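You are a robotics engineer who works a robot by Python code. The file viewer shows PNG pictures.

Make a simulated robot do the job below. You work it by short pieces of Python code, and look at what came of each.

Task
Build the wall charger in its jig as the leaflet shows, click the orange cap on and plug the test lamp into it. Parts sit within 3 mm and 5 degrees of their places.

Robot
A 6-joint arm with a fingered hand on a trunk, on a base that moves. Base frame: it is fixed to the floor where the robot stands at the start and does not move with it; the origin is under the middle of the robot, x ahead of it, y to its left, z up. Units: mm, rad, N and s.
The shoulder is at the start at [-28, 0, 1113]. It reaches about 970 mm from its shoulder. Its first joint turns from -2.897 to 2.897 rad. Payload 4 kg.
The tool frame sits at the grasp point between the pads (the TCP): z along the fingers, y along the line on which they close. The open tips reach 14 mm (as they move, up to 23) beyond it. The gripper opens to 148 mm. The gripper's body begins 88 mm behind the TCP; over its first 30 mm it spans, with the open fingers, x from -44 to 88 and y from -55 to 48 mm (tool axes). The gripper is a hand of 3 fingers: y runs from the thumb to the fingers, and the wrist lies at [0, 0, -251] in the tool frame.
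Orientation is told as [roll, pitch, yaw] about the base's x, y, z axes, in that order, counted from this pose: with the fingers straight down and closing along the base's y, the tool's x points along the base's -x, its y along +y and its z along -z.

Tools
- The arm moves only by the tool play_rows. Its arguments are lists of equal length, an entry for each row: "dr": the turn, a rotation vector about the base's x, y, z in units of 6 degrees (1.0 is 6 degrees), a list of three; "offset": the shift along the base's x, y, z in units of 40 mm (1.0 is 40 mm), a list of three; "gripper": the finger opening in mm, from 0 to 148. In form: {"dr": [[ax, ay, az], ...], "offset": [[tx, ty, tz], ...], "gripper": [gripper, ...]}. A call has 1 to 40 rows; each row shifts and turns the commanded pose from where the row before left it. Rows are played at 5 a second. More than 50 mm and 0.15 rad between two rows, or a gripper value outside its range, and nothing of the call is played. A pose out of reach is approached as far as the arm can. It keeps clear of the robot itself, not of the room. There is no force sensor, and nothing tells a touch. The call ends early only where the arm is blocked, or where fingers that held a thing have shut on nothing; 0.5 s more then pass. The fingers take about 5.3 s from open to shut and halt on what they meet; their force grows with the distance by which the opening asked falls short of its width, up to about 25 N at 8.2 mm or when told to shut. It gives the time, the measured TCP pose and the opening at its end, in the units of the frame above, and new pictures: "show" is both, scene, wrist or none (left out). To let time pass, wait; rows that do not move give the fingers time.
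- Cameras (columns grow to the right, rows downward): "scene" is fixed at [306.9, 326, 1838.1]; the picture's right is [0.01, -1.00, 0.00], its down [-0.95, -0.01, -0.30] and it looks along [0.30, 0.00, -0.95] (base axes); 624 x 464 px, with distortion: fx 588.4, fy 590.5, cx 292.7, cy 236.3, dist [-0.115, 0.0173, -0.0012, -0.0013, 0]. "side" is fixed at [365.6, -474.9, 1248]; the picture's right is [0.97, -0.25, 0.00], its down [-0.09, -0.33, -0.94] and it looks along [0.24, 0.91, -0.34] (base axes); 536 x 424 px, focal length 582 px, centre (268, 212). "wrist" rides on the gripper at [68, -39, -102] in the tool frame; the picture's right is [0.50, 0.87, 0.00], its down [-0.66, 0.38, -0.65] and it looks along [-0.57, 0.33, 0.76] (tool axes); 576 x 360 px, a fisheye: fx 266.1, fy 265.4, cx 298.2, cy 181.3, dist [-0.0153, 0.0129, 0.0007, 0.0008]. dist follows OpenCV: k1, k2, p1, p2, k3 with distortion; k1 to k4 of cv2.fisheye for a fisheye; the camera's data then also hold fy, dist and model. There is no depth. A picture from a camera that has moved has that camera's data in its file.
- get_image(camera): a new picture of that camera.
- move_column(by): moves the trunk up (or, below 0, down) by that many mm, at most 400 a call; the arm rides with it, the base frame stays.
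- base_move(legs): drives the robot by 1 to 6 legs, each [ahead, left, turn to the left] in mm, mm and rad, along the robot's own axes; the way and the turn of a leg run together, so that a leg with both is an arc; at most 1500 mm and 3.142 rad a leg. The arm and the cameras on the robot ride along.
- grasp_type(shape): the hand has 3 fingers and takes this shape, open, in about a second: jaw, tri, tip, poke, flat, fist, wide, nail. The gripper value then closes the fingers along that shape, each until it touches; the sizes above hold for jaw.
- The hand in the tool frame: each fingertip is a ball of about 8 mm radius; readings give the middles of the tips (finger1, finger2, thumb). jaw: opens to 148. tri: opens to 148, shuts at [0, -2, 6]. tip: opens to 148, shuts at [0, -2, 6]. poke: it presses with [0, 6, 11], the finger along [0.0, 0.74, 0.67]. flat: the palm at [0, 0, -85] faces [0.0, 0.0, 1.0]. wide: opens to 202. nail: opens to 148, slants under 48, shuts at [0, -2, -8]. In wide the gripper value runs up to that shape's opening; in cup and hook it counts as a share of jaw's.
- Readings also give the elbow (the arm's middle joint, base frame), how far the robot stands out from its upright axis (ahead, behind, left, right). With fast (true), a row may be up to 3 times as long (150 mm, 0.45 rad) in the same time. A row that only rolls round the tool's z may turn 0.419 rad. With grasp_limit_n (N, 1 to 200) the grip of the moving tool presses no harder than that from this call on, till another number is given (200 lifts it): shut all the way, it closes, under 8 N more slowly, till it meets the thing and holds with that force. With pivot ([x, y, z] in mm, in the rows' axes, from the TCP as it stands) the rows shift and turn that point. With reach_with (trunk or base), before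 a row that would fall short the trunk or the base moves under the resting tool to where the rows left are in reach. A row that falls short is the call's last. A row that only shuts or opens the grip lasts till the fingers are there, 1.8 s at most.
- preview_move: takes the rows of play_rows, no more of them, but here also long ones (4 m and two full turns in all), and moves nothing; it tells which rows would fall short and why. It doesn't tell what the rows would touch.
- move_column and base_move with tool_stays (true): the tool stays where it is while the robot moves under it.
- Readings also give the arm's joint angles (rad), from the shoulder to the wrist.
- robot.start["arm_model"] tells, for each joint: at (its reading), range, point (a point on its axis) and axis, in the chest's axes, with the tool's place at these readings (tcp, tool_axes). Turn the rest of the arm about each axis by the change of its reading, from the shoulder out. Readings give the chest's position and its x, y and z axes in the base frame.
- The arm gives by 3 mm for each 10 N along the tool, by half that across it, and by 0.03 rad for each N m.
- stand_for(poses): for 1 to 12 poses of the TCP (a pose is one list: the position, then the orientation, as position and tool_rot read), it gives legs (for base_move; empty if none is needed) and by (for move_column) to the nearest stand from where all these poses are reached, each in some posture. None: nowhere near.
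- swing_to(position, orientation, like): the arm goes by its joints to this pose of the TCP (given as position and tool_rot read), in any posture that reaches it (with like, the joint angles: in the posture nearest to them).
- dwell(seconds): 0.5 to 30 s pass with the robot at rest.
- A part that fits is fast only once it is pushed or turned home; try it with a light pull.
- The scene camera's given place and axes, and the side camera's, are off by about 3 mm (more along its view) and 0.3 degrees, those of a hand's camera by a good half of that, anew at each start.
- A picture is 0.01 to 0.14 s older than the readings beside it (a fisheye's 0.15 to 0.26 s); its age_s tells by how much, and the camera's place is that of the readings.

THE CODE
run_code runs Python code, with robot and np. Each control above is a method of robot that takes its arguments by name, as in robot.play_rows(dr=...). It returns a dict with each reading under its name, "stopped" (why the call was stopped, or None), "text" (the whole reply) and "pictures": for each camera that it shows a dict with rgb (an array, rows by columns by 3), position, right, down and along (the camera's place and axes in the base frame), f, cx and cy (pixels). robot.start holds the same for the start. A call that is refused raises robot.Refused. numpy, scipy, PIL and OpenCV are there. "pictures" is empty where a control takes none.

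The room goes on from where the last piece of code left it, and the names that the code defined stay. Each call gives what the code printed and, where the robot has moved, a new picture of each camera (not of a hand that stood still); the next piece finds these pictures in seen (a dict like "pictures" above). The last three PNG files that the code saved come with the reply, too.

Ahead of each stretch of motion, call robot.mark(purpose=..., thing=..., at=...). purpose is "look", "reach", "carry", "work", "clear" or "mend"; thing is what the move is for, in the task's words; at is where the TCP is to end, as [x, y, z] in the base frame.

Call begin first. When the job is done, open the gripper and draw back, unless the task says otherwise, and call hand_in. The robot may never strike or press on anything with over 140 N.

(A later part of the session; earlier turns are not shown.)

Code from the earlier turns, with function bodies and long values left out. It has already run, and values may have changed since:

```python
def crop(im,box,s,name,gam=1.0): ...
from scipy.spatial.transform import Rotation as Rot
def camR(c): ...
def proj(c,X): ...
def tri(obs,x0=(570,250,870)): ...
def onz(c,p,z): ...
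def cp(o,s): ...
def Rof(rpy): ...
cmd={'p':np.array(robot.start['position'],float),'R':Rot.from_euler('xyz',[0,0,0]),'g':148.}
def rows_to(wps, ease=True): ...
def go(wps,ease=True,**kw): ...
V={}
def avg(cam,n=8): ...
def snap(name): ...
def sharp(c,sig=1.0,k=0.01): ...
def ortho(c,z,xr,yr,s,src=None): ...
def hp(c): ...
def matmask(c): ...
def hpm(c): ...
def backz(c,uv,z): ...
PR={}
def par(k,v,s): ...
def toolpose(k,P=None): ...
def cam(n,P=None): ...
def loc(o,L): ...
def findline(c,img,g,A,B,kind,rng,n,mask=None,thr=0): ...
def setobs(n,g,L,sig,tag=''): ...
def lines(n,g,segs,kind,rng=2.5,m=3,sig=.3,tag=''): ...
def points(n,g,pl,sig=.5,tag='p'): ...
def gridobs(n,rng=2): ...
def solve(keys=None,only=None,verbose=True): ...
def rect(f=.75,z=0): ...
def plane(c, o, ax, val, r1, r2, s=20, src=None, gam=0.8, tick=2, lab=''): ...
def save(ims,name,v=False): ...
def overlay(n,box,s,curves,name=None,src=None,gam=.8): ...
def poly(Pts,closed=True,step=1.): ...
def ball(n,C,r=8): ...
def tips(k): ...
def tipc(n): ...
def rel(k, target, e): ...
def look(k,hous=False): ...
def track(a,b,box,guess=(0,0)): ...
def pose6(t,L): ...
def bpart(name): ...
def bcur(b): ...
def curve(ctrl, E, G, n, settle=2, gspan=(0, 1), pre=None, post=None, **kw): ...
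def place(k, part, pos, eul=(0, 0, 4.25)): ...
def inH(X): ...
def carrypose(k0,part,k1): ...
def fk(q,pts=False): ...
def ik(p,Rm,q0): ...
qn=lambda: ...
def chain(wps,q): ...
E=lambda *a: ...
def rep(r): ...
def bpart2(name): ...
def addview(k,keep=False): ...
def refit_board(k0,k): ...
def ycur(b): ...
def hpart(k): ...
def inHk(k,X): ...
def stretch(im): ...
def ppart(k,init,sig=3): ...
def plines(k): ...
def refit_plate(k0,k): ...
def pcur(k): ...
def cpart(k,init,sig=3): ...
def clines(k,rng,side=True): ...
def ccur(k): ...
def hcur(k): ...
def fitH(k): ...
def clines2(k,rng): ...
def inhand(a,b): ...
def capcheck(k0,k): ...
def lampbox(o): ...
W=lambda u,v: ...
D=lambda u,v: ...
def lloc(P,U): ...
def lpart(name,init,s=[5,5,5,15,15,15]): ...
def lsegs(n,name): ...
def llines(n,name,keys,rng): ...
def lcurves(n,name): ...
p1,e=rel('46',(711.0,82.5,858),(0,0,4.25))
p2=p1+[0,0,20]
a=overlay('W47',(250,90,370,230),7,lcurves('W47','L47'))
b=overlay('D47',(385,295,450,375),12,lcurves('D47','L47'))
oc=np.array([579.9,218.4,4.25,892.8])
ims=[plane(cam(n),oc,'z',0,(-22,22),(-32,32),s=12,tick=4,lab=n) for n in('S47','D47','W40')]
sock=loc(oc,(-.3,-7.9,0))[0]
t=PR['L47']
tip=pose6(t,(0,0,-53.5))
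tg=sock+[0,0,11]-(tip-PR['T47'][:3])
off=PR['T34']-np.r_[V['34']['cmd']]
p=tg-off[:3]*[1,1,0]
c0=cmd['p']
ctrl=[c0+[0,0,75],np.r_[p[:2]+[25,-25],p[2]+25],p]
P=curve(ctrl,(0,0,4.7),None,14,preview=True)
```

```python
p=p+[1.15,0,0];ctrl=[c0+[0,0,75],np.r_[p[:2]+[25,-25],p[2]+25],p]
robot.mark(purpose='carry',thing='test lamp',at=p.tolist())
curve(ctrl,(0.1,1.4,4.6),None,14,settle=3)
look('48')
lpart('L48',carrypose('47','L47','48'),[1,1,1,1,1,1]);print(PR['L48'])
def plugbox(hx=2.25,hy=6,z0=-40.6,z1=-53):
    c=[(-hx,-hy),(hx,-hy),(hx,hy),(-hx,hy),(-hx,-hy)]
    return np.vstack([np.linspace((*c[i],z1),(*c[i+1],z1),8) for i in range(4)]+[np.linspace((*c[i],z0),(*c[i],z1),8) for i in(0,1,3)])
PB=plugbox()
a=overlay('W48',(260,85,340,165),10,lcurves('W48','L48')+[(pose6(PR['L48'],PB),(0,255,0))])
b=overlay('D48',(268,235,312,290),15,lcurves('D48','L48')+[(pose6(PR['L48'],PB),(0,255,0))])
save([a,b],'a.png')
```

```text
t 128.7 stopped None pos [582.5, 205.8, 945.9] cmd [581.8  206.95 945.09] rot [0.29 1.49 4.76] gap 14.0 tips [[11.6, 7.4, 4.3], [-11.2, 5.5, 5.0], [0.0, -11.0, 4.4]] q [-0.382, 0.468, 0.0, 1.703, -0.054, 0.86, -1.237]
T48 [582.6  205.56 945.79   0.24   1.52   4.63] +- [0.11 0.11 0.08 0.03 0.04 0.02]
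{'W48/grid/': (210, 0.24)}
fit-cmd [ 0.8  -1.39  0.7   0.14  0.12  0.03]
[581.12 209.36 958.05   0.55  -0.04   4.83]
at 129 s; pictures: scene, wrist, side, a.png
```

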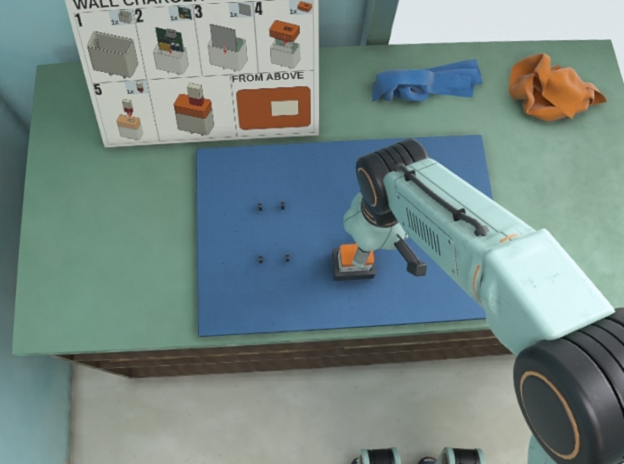

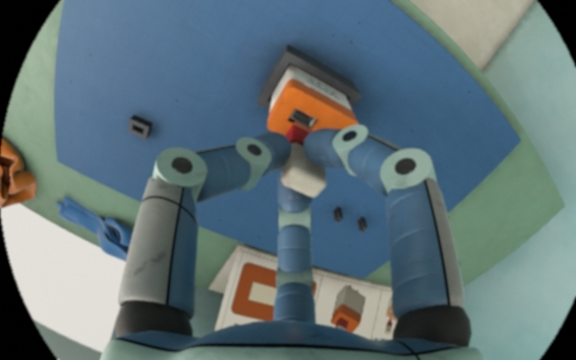

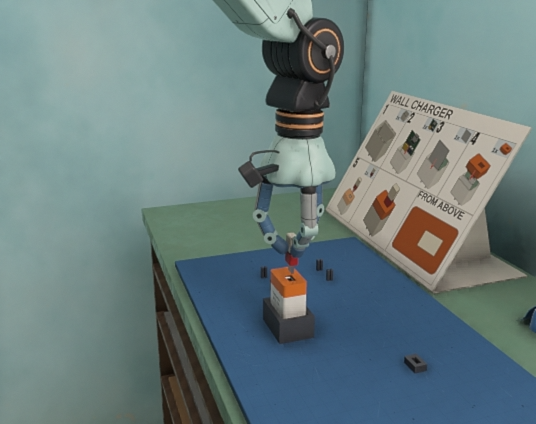

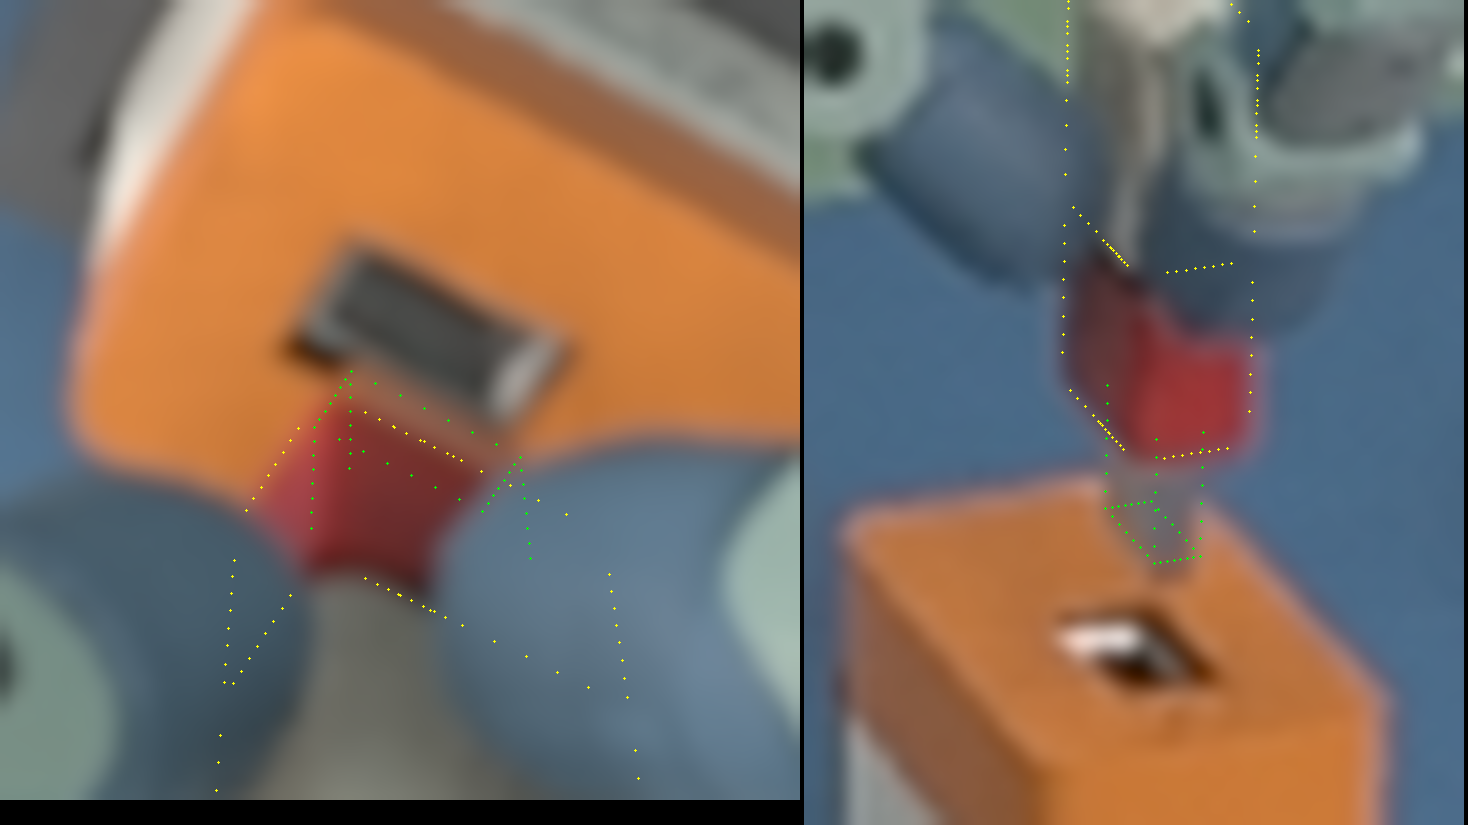

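```python
for rng in(2,1.5):
    llines('W48','L48','uR tx ty bxh by',rng);llines('D48','L48','tx ty bx by',rng)
    solve(['L48'],lambda k:k[1]=='L48',verbose=rng==1.5)
t=PR['L48'];inC=lambda X:Rot.from_euler('z',-oc[2],degrees=True).apply(np.array(X)-oc[[0,1,3]])
print('tip in cap',inC(pose6(t,(0,0,-54.6))))
ims=[plane(cam('W48'),oc,'z',0,(-20,20),(-30,8),s=14,tick=2,lab='W48 cap top'),
plane(cam('W48'),lambda L:pose6(t,L),'x',-2.25,(-12,12),(-62,-38),s=20,lab='W48 plug'),
plane(cam('W47'),lambda L:pose6(PR['L47'],L),'x',-2.25,(-12,12),(-62,-38),s=20,lab='W47 plug')]
save(ims,'a.png')
ims=[plane(cam('D48'),lambda L:pose6(t,L),'y',-6,(-12,12),(-62,-34),s=20,lab='D48 plug'),
plane(cam('D47'),lambda L:pose6(PR['L47'],L),'y',-6,(-12,12),(-62,-34),s=20,lab='D47 plug'),
plane(cam('D48'),lambda L:pose6(t,L),'y',-6,(-12,12),(-62,-34),s=20,lab='diff',src=np.abs(np.asarray(cam('D48')['rgb'],float)-cam('D47')['rgb'])*3)]
save(ims,'b.png')
```

```text
L48 [581.77 209.99 957.34   0.34   0.58   4.23] +- [0.23 0.22 0.26 0.32 0.32 0.82]
{'W48/L48/e': (10, 0.13), 'D48/L48/e': (8, 0.17)}
tip in cap [ 0.69 -8.19  9.94]
at 129 s; pictures: a.png, b.png
```

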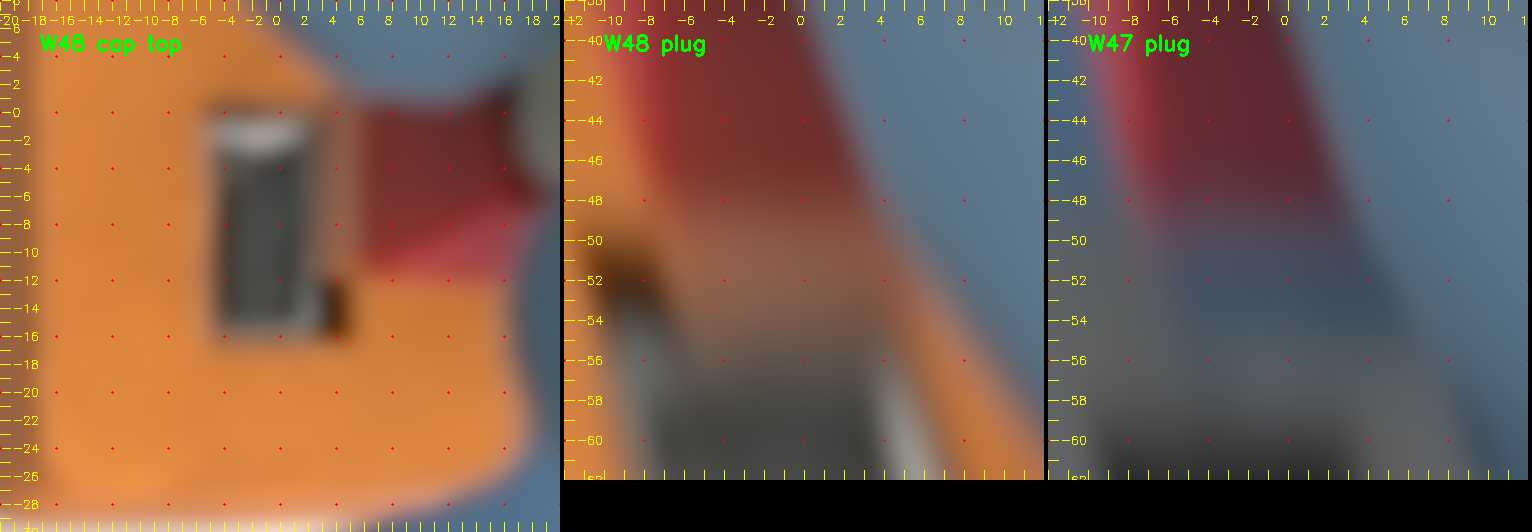

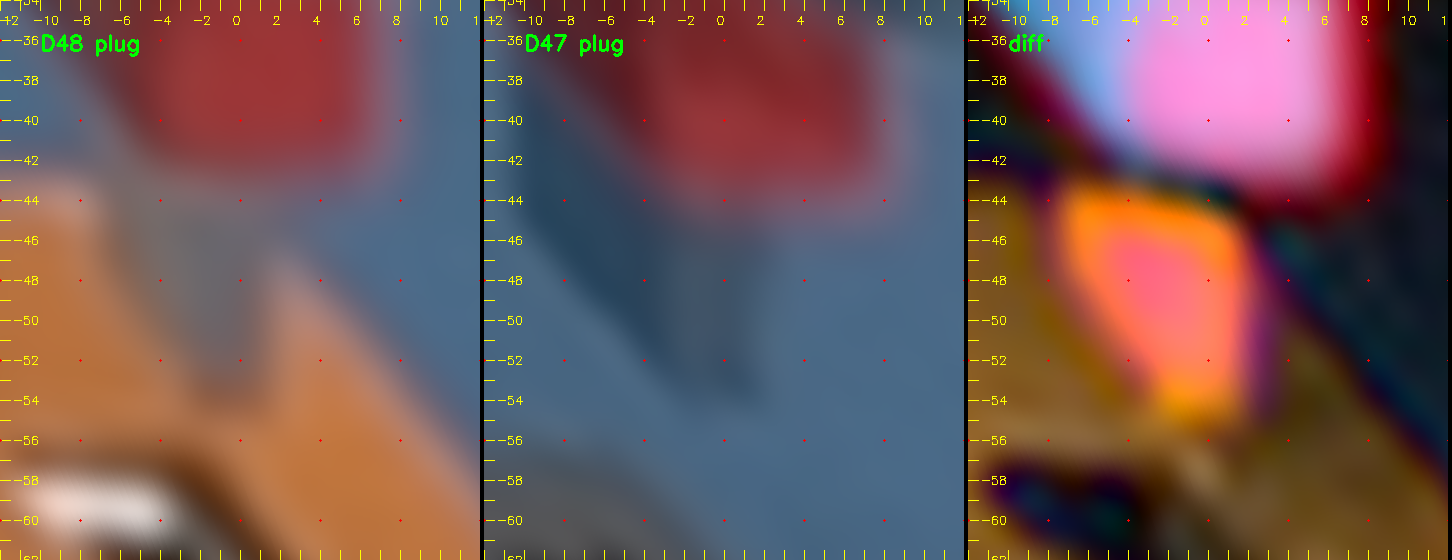

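```python
TIP=np.array([-.5,-.3,-54.6])
d=np.r_[loc(oc,(-.25,-7.9,0))[0]-pose6(PR['L48'],TIP)];print(d)
p=cmd['p']+d+[-.3,0,0]
robot.mark(purpose='work',thing='test lamp',at=(p-[0,0,14]).tolist())
curve([p+[0,0,4],p],(0.1,1.0,4.9),None,4,settle=2)
look('49')
lpart('L49',carrypose('48','L48','49'),[.5,.5,.5,.5,.5,.5]);t=PR['L49'];print(t,'tip in cap',inC(pose6(t,TIP)))
PB=plugbox(z1=-54.6)+[-.5,-.3,0]
def show(k,name=None):
    name=name or 'L'+k
    a=overlay('W'+k,(260,95,340,205),8,lcurves('W'+k,name)+[(pose6(PR[name],PB),(0,255,0))])
    b=overlay('D'+k,(268,235,312,293),15,lcurves('D'+k,name)+[(pose6(PR[name],PB),(0,255,0))])
    save([a,b],'a.png')
show('49')
```

```text
[-0.48  0.56 -9.94]
t 130.0 stopped None pos [581.5, 206.9, 935.0] cmd [581.02 207.51 935.15] rot [-0.29  0.92  4.64] gap 14.0 tips [[11.6, 7.4, 4.3], [-11.2, 5.5, 5.0], [0.0, -11.0, 4.4]] q [-0.389, 0.48, 0.0, 1.717, -0.073, 0.831, -1.216]
T49 [581.57 206.45 935.61  -0.29   1.11   4.6 ] +- [0.1  0.1  0.08 0.03 0.04 0.02]
{'W49/grid/': (216, 0.23)}
fit-cmd [ 0.55 -1.06  0.47 -0.39  0.11 -0.3 ]
[580.64 210.98 947.12  -0.19   0.17   4.21] tip in cap [-0.47 -7.93 -0.28]
at 130 s; pictures: scene, wrist, side, a.png
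```

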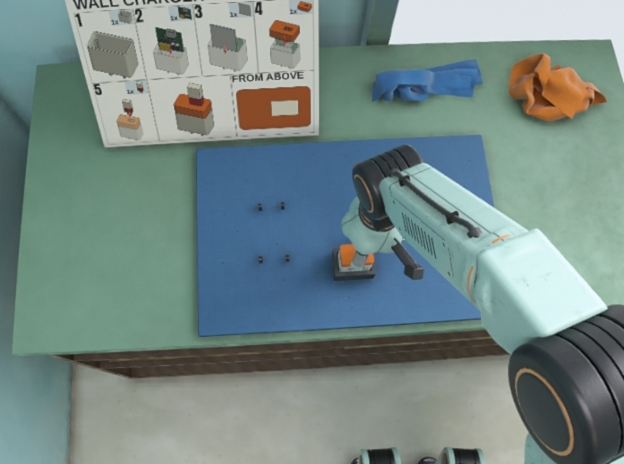

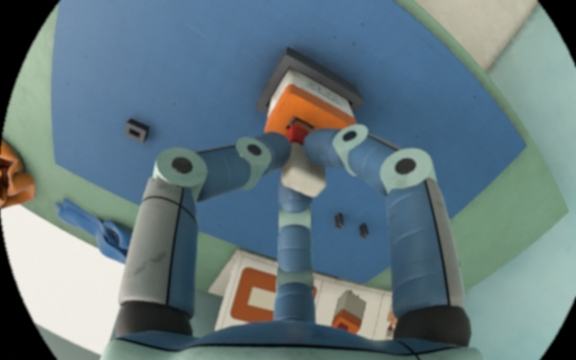

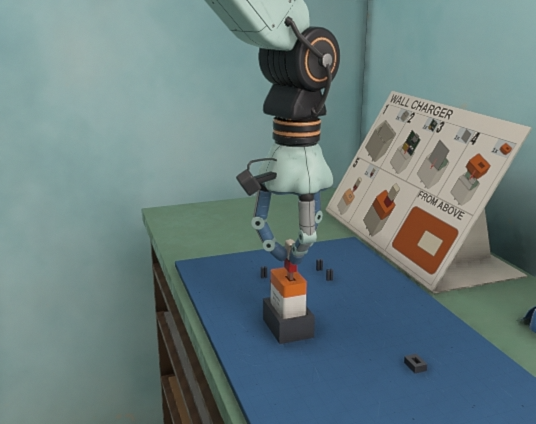

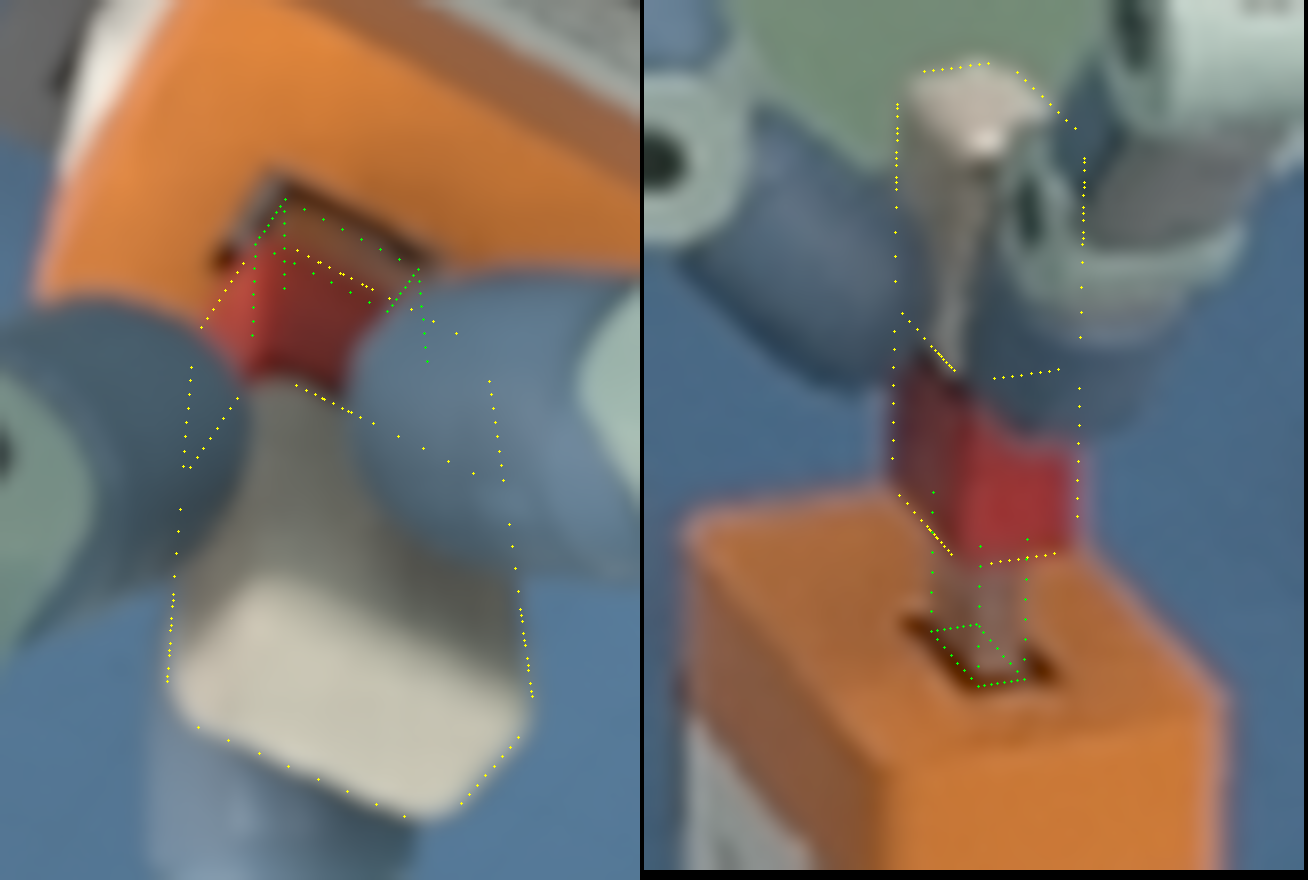

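```python
p=cmd['p']+[0,0,-8]
go([(p,None,None,4),(p,None,None,2)],ease=False)
def lampcheck(k,k0):
    look(k)
    lpart('L'+k,carrypose(k0,'L'+k0,k),[1,1,1.5,1.5,1.5,1]);t=PR['L'+k];print('carried',t,'tip in cap',inC(pose6(t,TIP)))
    print('top shift in W',track(cam('W48'),cam('W'+k),(285,172,330,202)))
    for rng in(2,1.5):
        llines('W'+k,'L'+k,'uR tx ty bxh by',rng);llines('D'+k,'L'+k,'ty uL rL by',rng)
        solve(['L'+k],lambda q:q[1]=='L'+k,verbose=rng==1.5)
    t=PR['L'+k];print('tip in cap',inC(pose6(t,TIP)),'body bottom',inC(pose6(t,(0,0,-40.6))))
    show(k)
lampcheck('50','49')
```

```text
t 131.3 stopped None pos [580.8, 207.0, 929.4] cmd [581.02 207.51 927.15] rot [-0.17  0.92  4.64] gap 14.0 tips [[11.6, 7.4, 4.3], [-11.2, 5.5, 5.0], [0.0, -11.0, 4.4]] q [-0.389, 0.492, 0.0, 1.721, -0.073, 0.815, -1.216]
T50 [581.47 206.5  929.45  -0.22   1.     4.62] +- [0.1  0.1  0.07 0.03 0.04 0.02]
{'W50/grid/': (214, 0.25)}
fit-cmd [ 0.45 -1.01  2.3  -0.32  0.   -0.28]
carried [580.53 211.01 940.95  -0.12   0.06   4.23] tip in cap [-0.48 -7.83 -6.44]
top shift in W [0.2 0.7 1. ]
L50 [580.38 211.38 941.47  -2.67   0.38   3.34] +- [0.28 0.29 0.36 0.37 0.42 0.82]
{'W50/L50/e': (9, 0.18), 'D50/L50/e': (5, 0.57)}
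tip in cap [-0.95 -9.86 -5.85] body bottom [-0.34 -8.92  8.12]
at 131 s; pictures: scene, wrist, side, a.png
```

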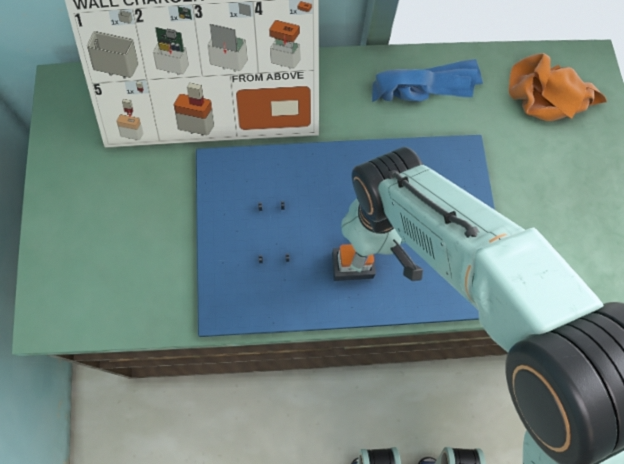

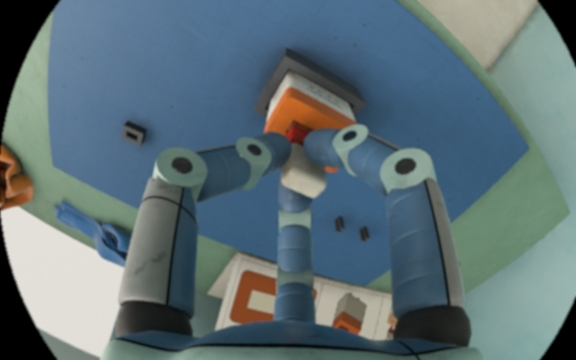

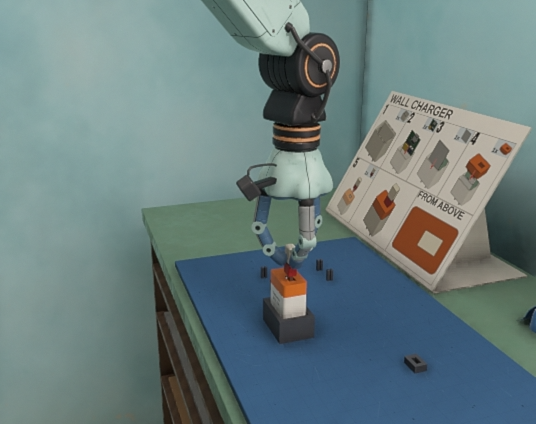

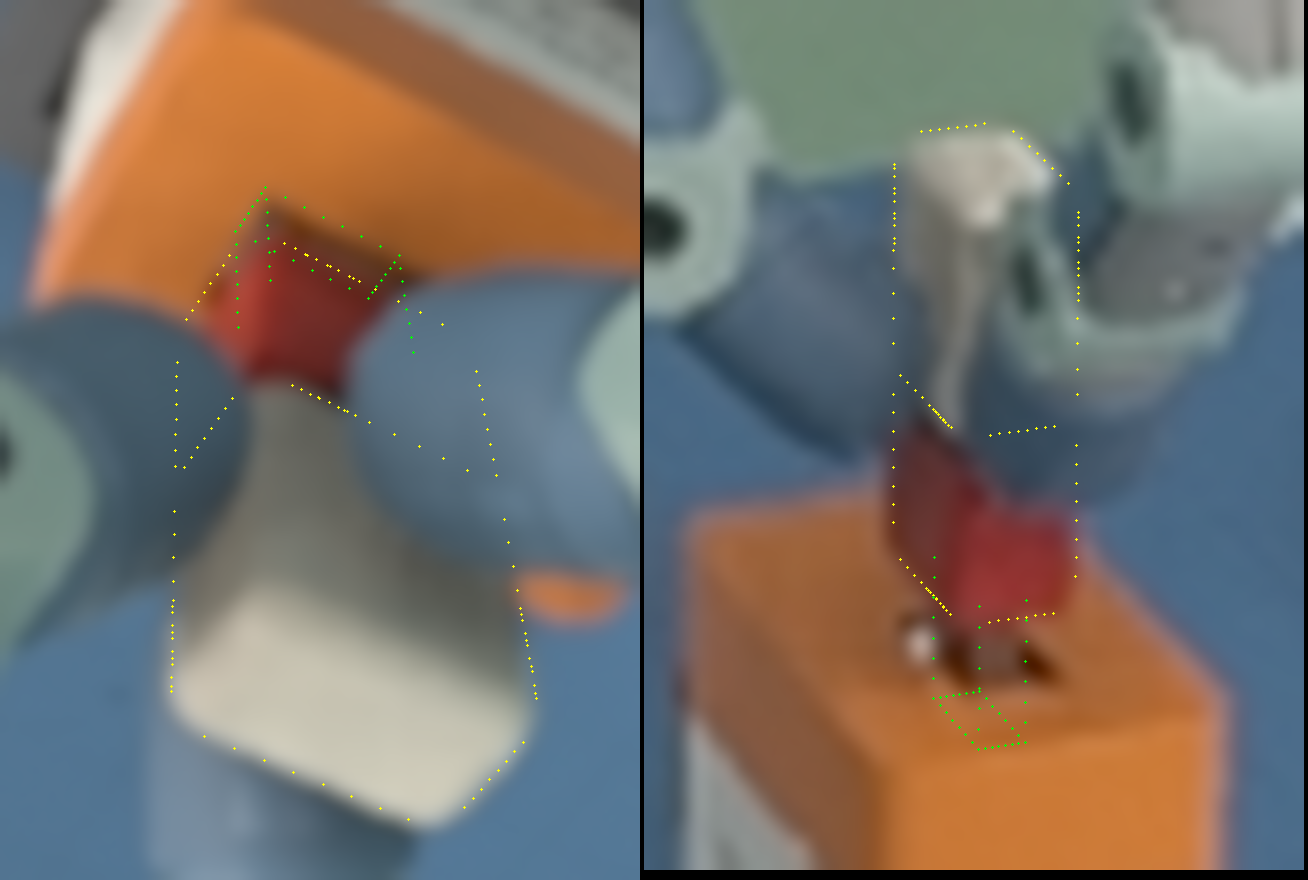

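```python
PR['L50']=carrypose('49','L49','50')
p=cmd['p']+[0,0,-8]
go([(p,None,None,4),(p,None,None,2)],ease=False)
def lampcheck(k):
    look(k)
    lpart('L'+k,carrypose('48','L48',k),[1,1,1.5,1.5,1.5,1]);t=PR['L'+k];print('carried',t,'tip in cap',inC(pose6(t,TIP)),'body bottom',inC(pose6(t,(0,0,-40.6))))
    print('top shift in W',track(cam('W48'),cam('W'+k),(285,176,322,202)))
    show(k)
lampcheck('51')
```

```text
t 132.8 stopped None pos [581.7, 207.3, 921.9] cmd [581.02 207.51 919.15] rot [-0.17  0.86  4.64] gap 14.6 tips [[11.5, 7.0, 3.8], [-11.2, 5.5, 5.0], [0.0, -11.0, 4.4]] q [-0.389, 0.504, 0.0, 1.723, -0.073, 0.799, -1.215]
T51 [581.57 206.72 922.04  -0.21   0.96   4.62] +- [0.08 0.09 0.07 0.03 0.04 0.02]
{'W51/grid/': (232, 0.26)}
fit-cmd [ 0.55 -0.79  2.9  -0.31 -0.04 -0.28]
carried [580.62 211.23 933.55  -0.1    0.02   4.23] tip in cap [ -0.33  -7.61 -13.85] body bottom [ 0.17 -7.28  0.15]
top shift in W [0.46 1.83 1.01]
at 133 s; pictures: scene, wrist, side, a.png
```

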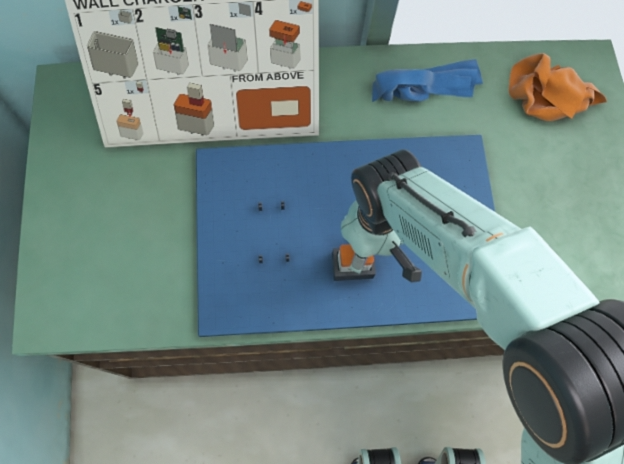

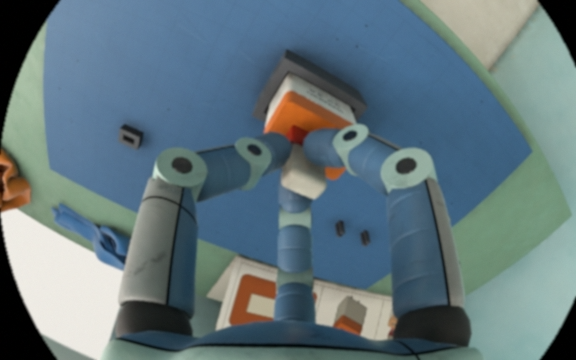

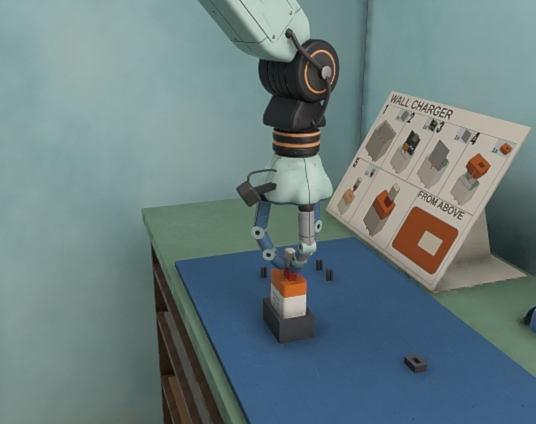

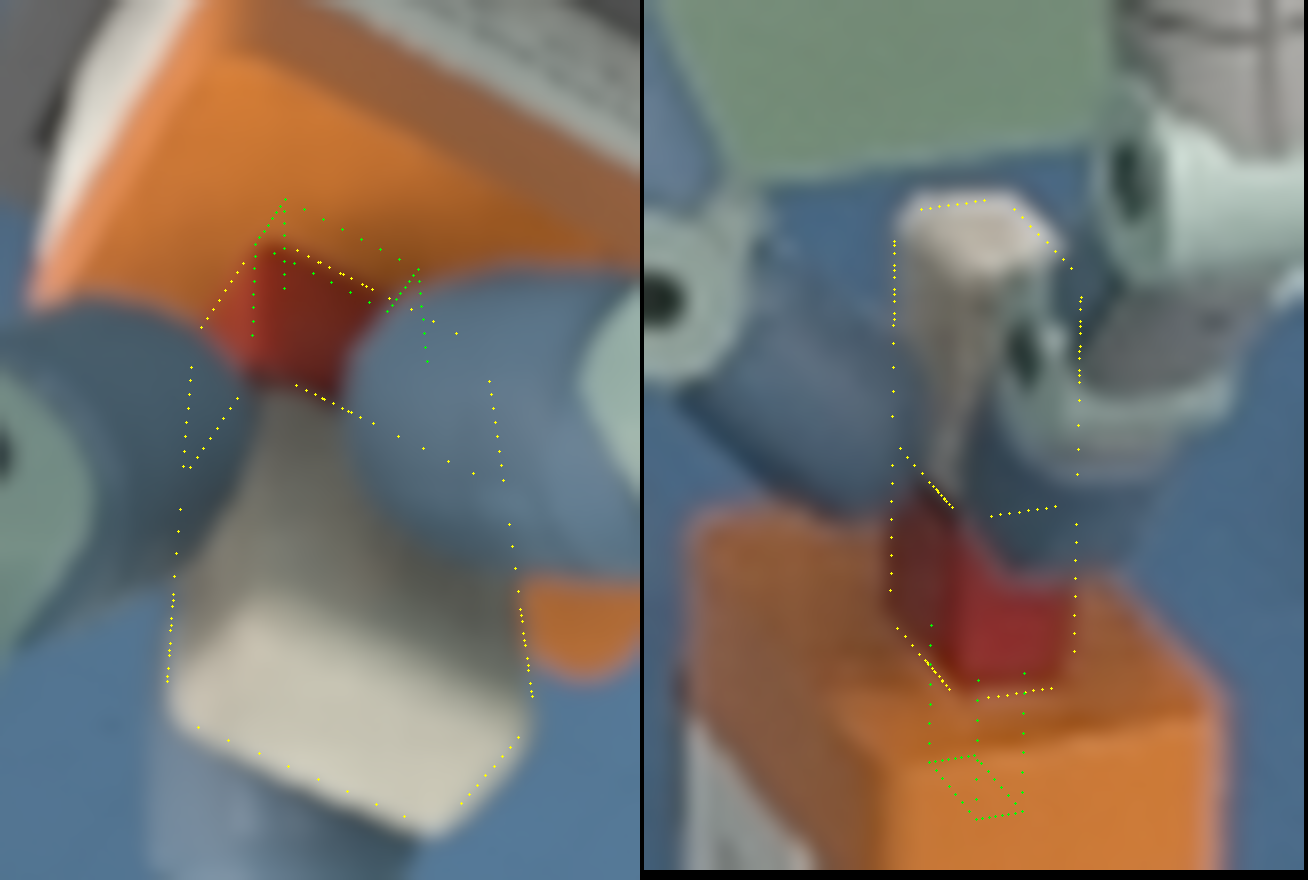

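```python
p=cmd['p']+[0,0,-4.5]
go([(p,None,None,3),(p,None,None,2)],ease=False)
lampcheck('52')
print('lamp top in D',track(cam('D51'),cam('D52'),(284,245,294,251)),'cap',track(cam('D51'),cam('D52'),(272,286,308,302)))
```

```text
t 133.9 stopped None pos [580.8, 208.2, 920.4] cmd [581.02 207.51 914.65] rot [-0.11  0.8   4.7 ] gap 15.8 tips [[11.5, 6.4, 4.0], [-10.0, 5.7, 4.0], [-0.3, -10.5, 2.9]] q [-0.387, 0.506, 0.0, 1.723, -0.072, 0.796, -1.218]
T52 [581.62 206.49 920.85  -0.14   0.88   4.61] +- [0.08 0.09 0.07 0.03 0.04 0.02]
{'W52/grid/': (232, 0.25)}
fit-cmd [ 0.59 -1.02  6.2  -0.24 -0.12 -0.29]
carried [580.65 210.98 932.36  -0.03  -0.06   4.22] tip in cap [ -0.25  -7.78 -15.04] body bottom [ 0.24 -7.48 -1.04]
top shift in W [0.57 2.95 1.01]
lamp top in D [-0.4   0.08  1.  ] cap [0.01 0.01 1.  ]
at 134 s; pictures: scene, wrist, side, a.png
```

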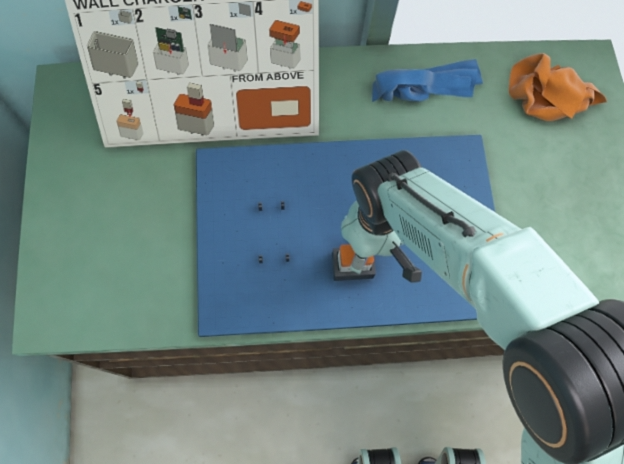

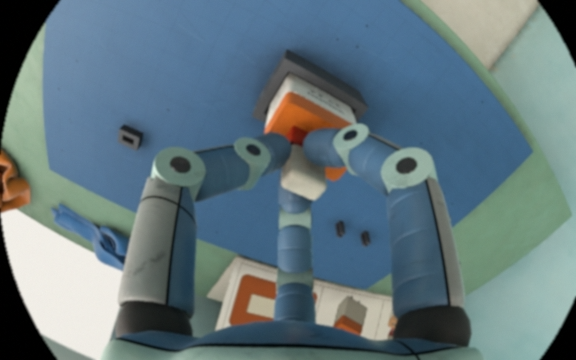

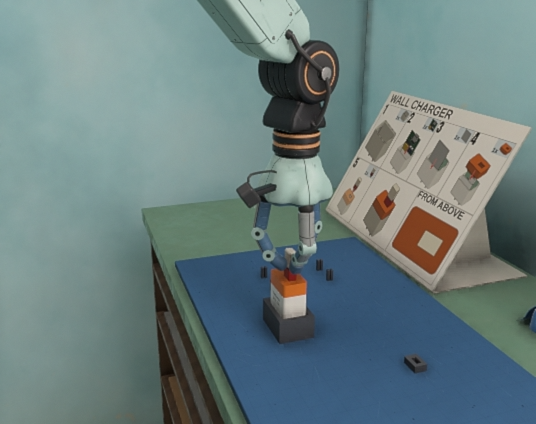

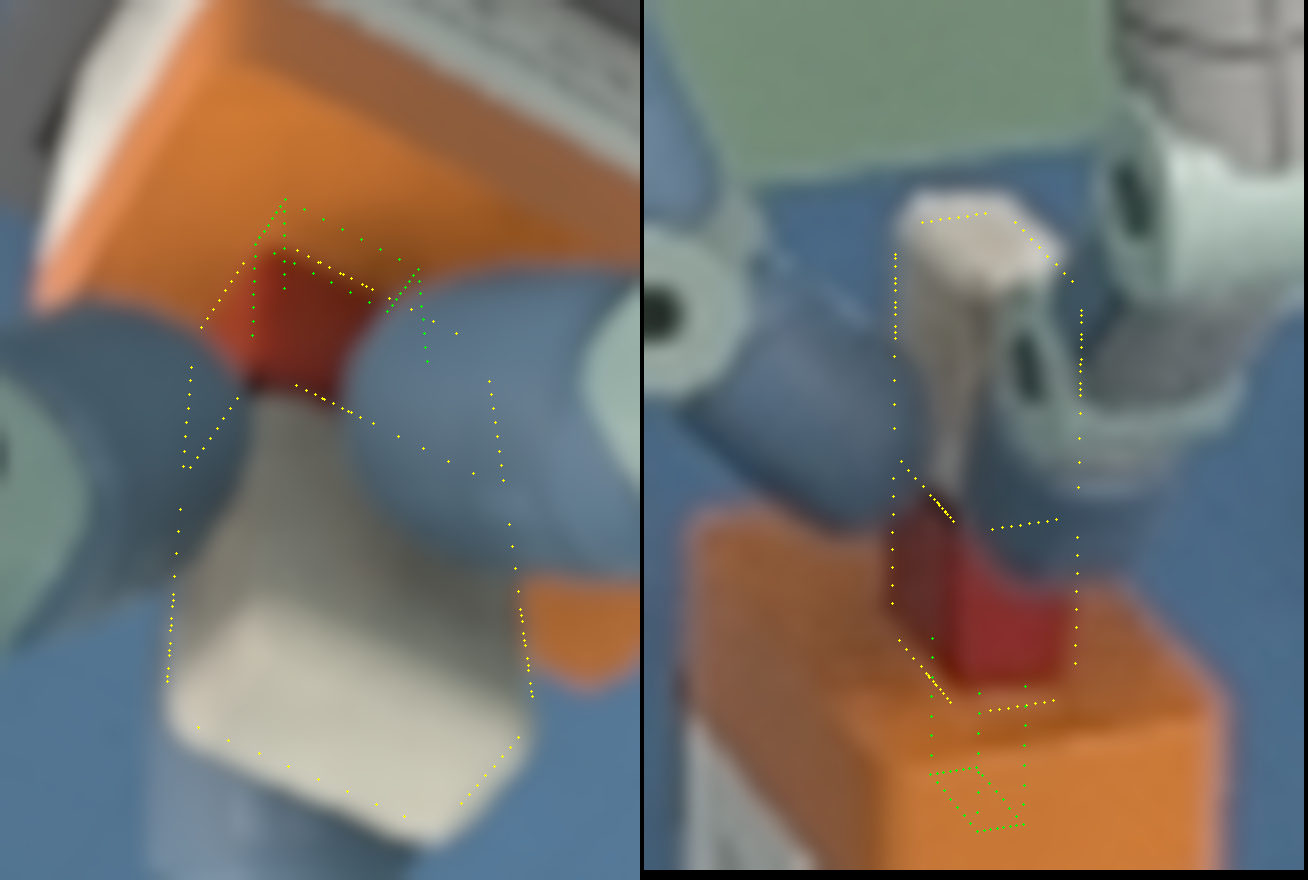

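```python
p=cmd['p']+[0,0,10]
robot.mark(purpose='work',thing='test lamp',at=p.tolist())
go([(p,None,None,4),(p,None,None,2)],ease=False)
lampcheck('53')
print('lamp top in D',track(cam('D52'),cam('D53'),(284,245,294,251),(0,-1)),'cap',track(cam('D52'),cam('D53'),(272,286,308,302),(0,-1)),'jig',track(cam('D52'),cam('D53'),(262,325,318,346)))
```

```text
t 135.2 stopped None pos [581.0, 209.6, 924.5] cmd [581.02 207.51 924.65] rot [-0.23  0.97  4.7 ] gap 14.9 tips [[12.3, 7.4, 5.2], [-10.6, 5.8, 5.2], [-0.3, -10.8, 4.2]] q [-0.391, 0.499, 0.0, 1.721, -0.075, 0.808, -1.213]
T53 [581.2  207.77 924.39  -0.3    1.08   4.62] +- [0.09 0.09 0.07 0.03 0.04 0.02]
{'W53/grid/': (220, 0.24)}
fit-cmd [ 0.18  0.26 -0.26 -0.4   0.08 -0.28]
carried [580.27 212.3  935.89  -0.2    0.14   4.22] tip in cap [ -0.71  -6.6  -11.51] body bottom [-0.18 -6.25  2.49]
top shift in W [0.8  0.69 1.01]
lamp top in D [ 0.39 -1.47  0.97] cap [-0.22 -0.08  1.  ] jig [0.02 0.02 1.  ]
at 135 s; pictures: scene, wrist, side, a.png
```

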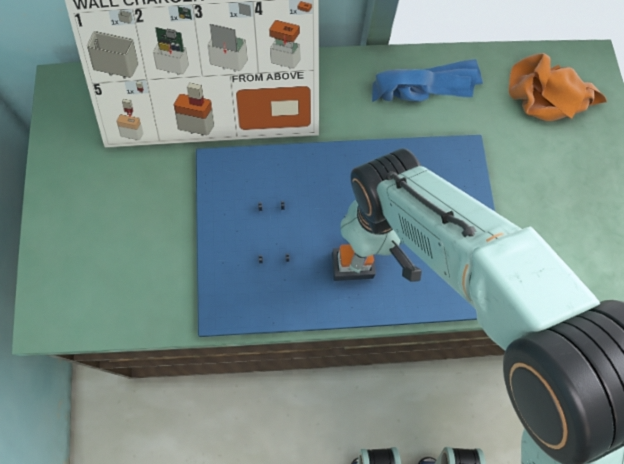

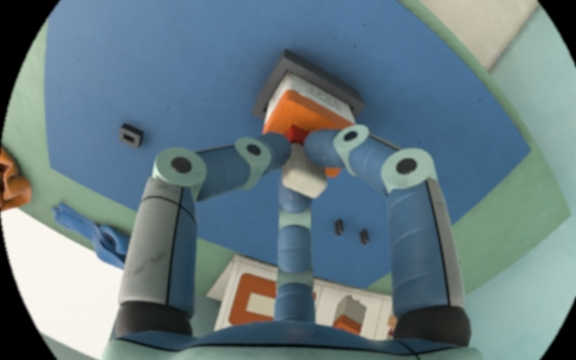

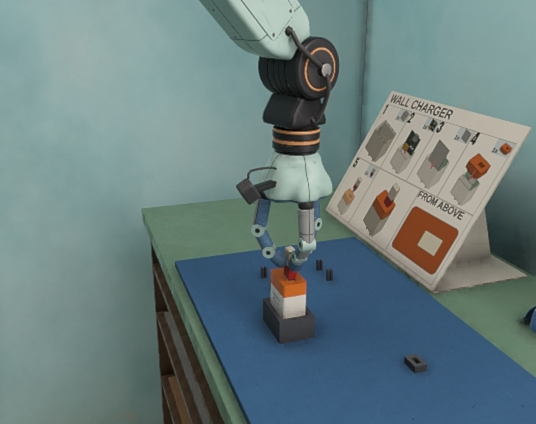

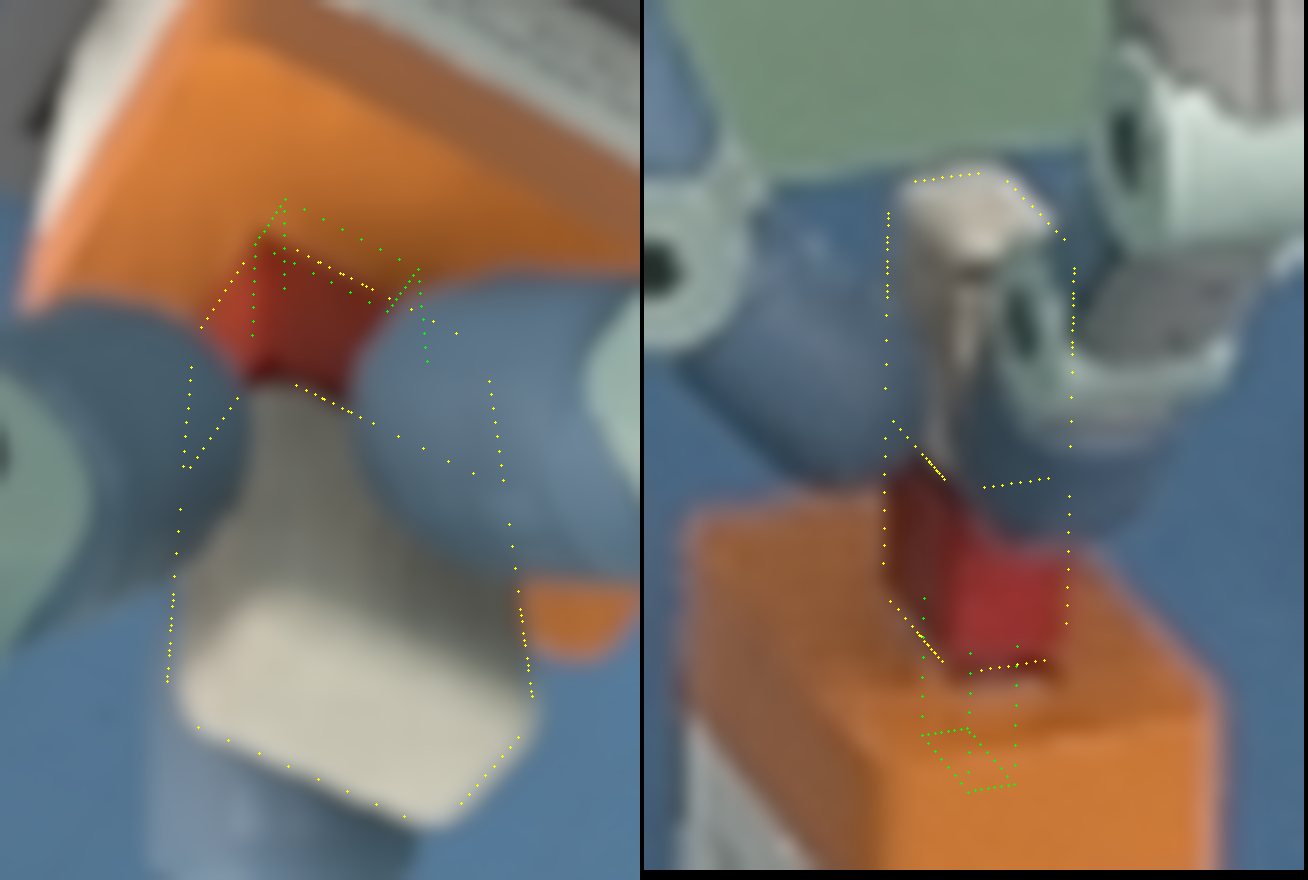

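```python
ims=[plane(cam('D'+k),oc,'y',-16,(-12,12),(-8,14),s=16,lab='D'+k,gam=.7) for k in('47','50','52','53')]
ims2=[plane(cam('D'+k),oc,'y',-16,(-12,12),(-8,14),s=16,lab='D'+k,gam=.7,src=np.repeat((np.asarray(cam('D'+k)['rgb'],float)@[.3,.59,.11])[...,None]*2.2-50,3,2)) for k in('47','50','52','53')]
save([np.hstack(ims),np.hstack(ims2)],'a.png',v=True)
ims=[plane(cam('W'+k),oc,'z',0,(-12,12),(-22,4),s=16,lab='W'+k,gam=.7) for k in('49','50','52','53')]
save(ims,'b.png')
```

```text
at 135 s; pictures: a.png, b.png
```

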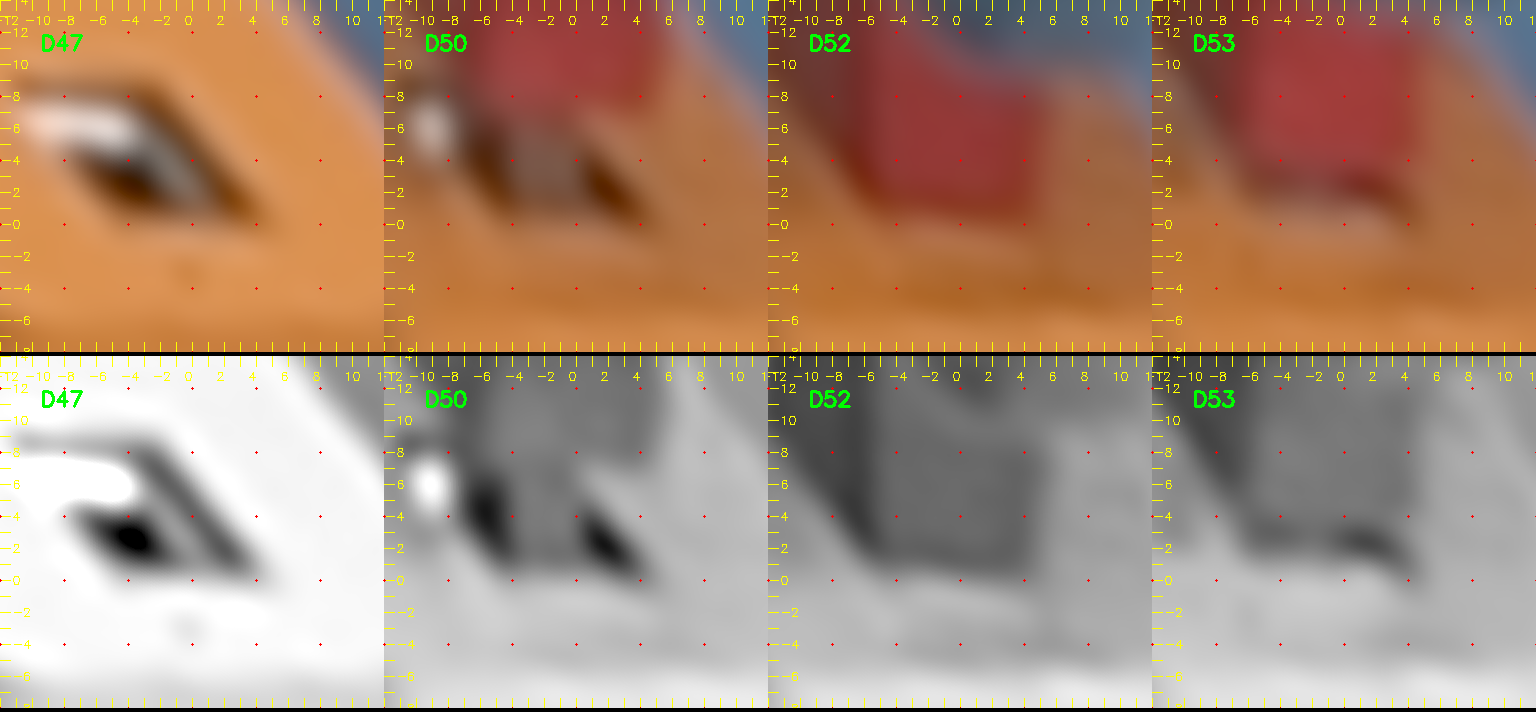

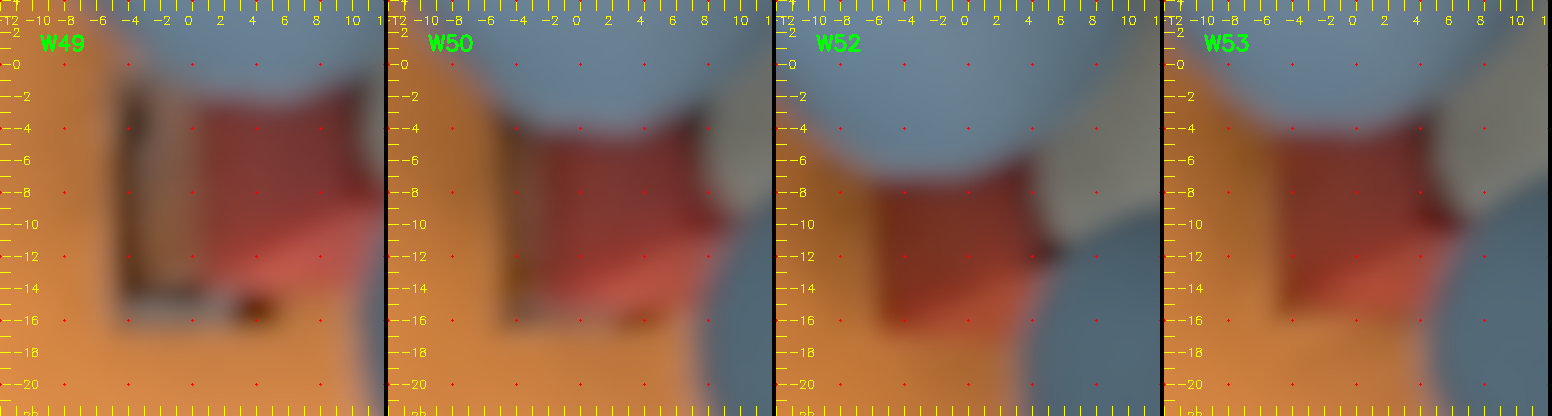

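```python
p=cmd['p']+[-.3,-.3,-11]
robot.mark(purpose='work',thing='test lamp',at=[p[0],p[1],921.])
go([(p,None,None,5),(p,None,None,2)],ease=False)
lampcheck('54')
print('lamp top in D',track(cam('D52'),cam('D54'),(284,245,294,251)),'cap',track(cam('D52'),cam('D54'),(272,286,308,302)),'jig',track(cam('D52'),cam('D54'),(262,325,318,346)))
```

```text
t 136.7 stopped None pos [580.8, 206.4, 920.9] cmd [580.72 207.21 913.65] rot [-0.11  0.8   4.7 ] gap 15.5 tips [[12.2, 6.8, 3.9], [-11.4, 6.0, 3.5], [-0.3, -10.8, 4.2]] q [-0.386, 0.504, 0.0, 1.726, -0.072, 0.792, -1.218]
T54 [581.3  205.87 920.89  -0.11   0.84   4.61] +- [0.09 0.09 0.07 0.03 0.04 0.02]
{'W54/grid/': (233, 0.25)}
fit-cmd [ 0.58 -1.34  7.25 -0.21 -0.16 -0.29]
carried [580.32 210.36 932.41  -0.01  -0.1    4.22] tip in cap [ -0.58  -8.35 -14.99] body bottom [-0.1  -8.05 -0.99]
top shift in W [0.51 3.34 1.02]
lamp top in D [0.05 0.13 1.  ] cap [-0.18 -0.03  1.  ] jig [ 0.   -0.01  1.  ]
at 137 s; pictures: scene, wrist, side, a.png
```

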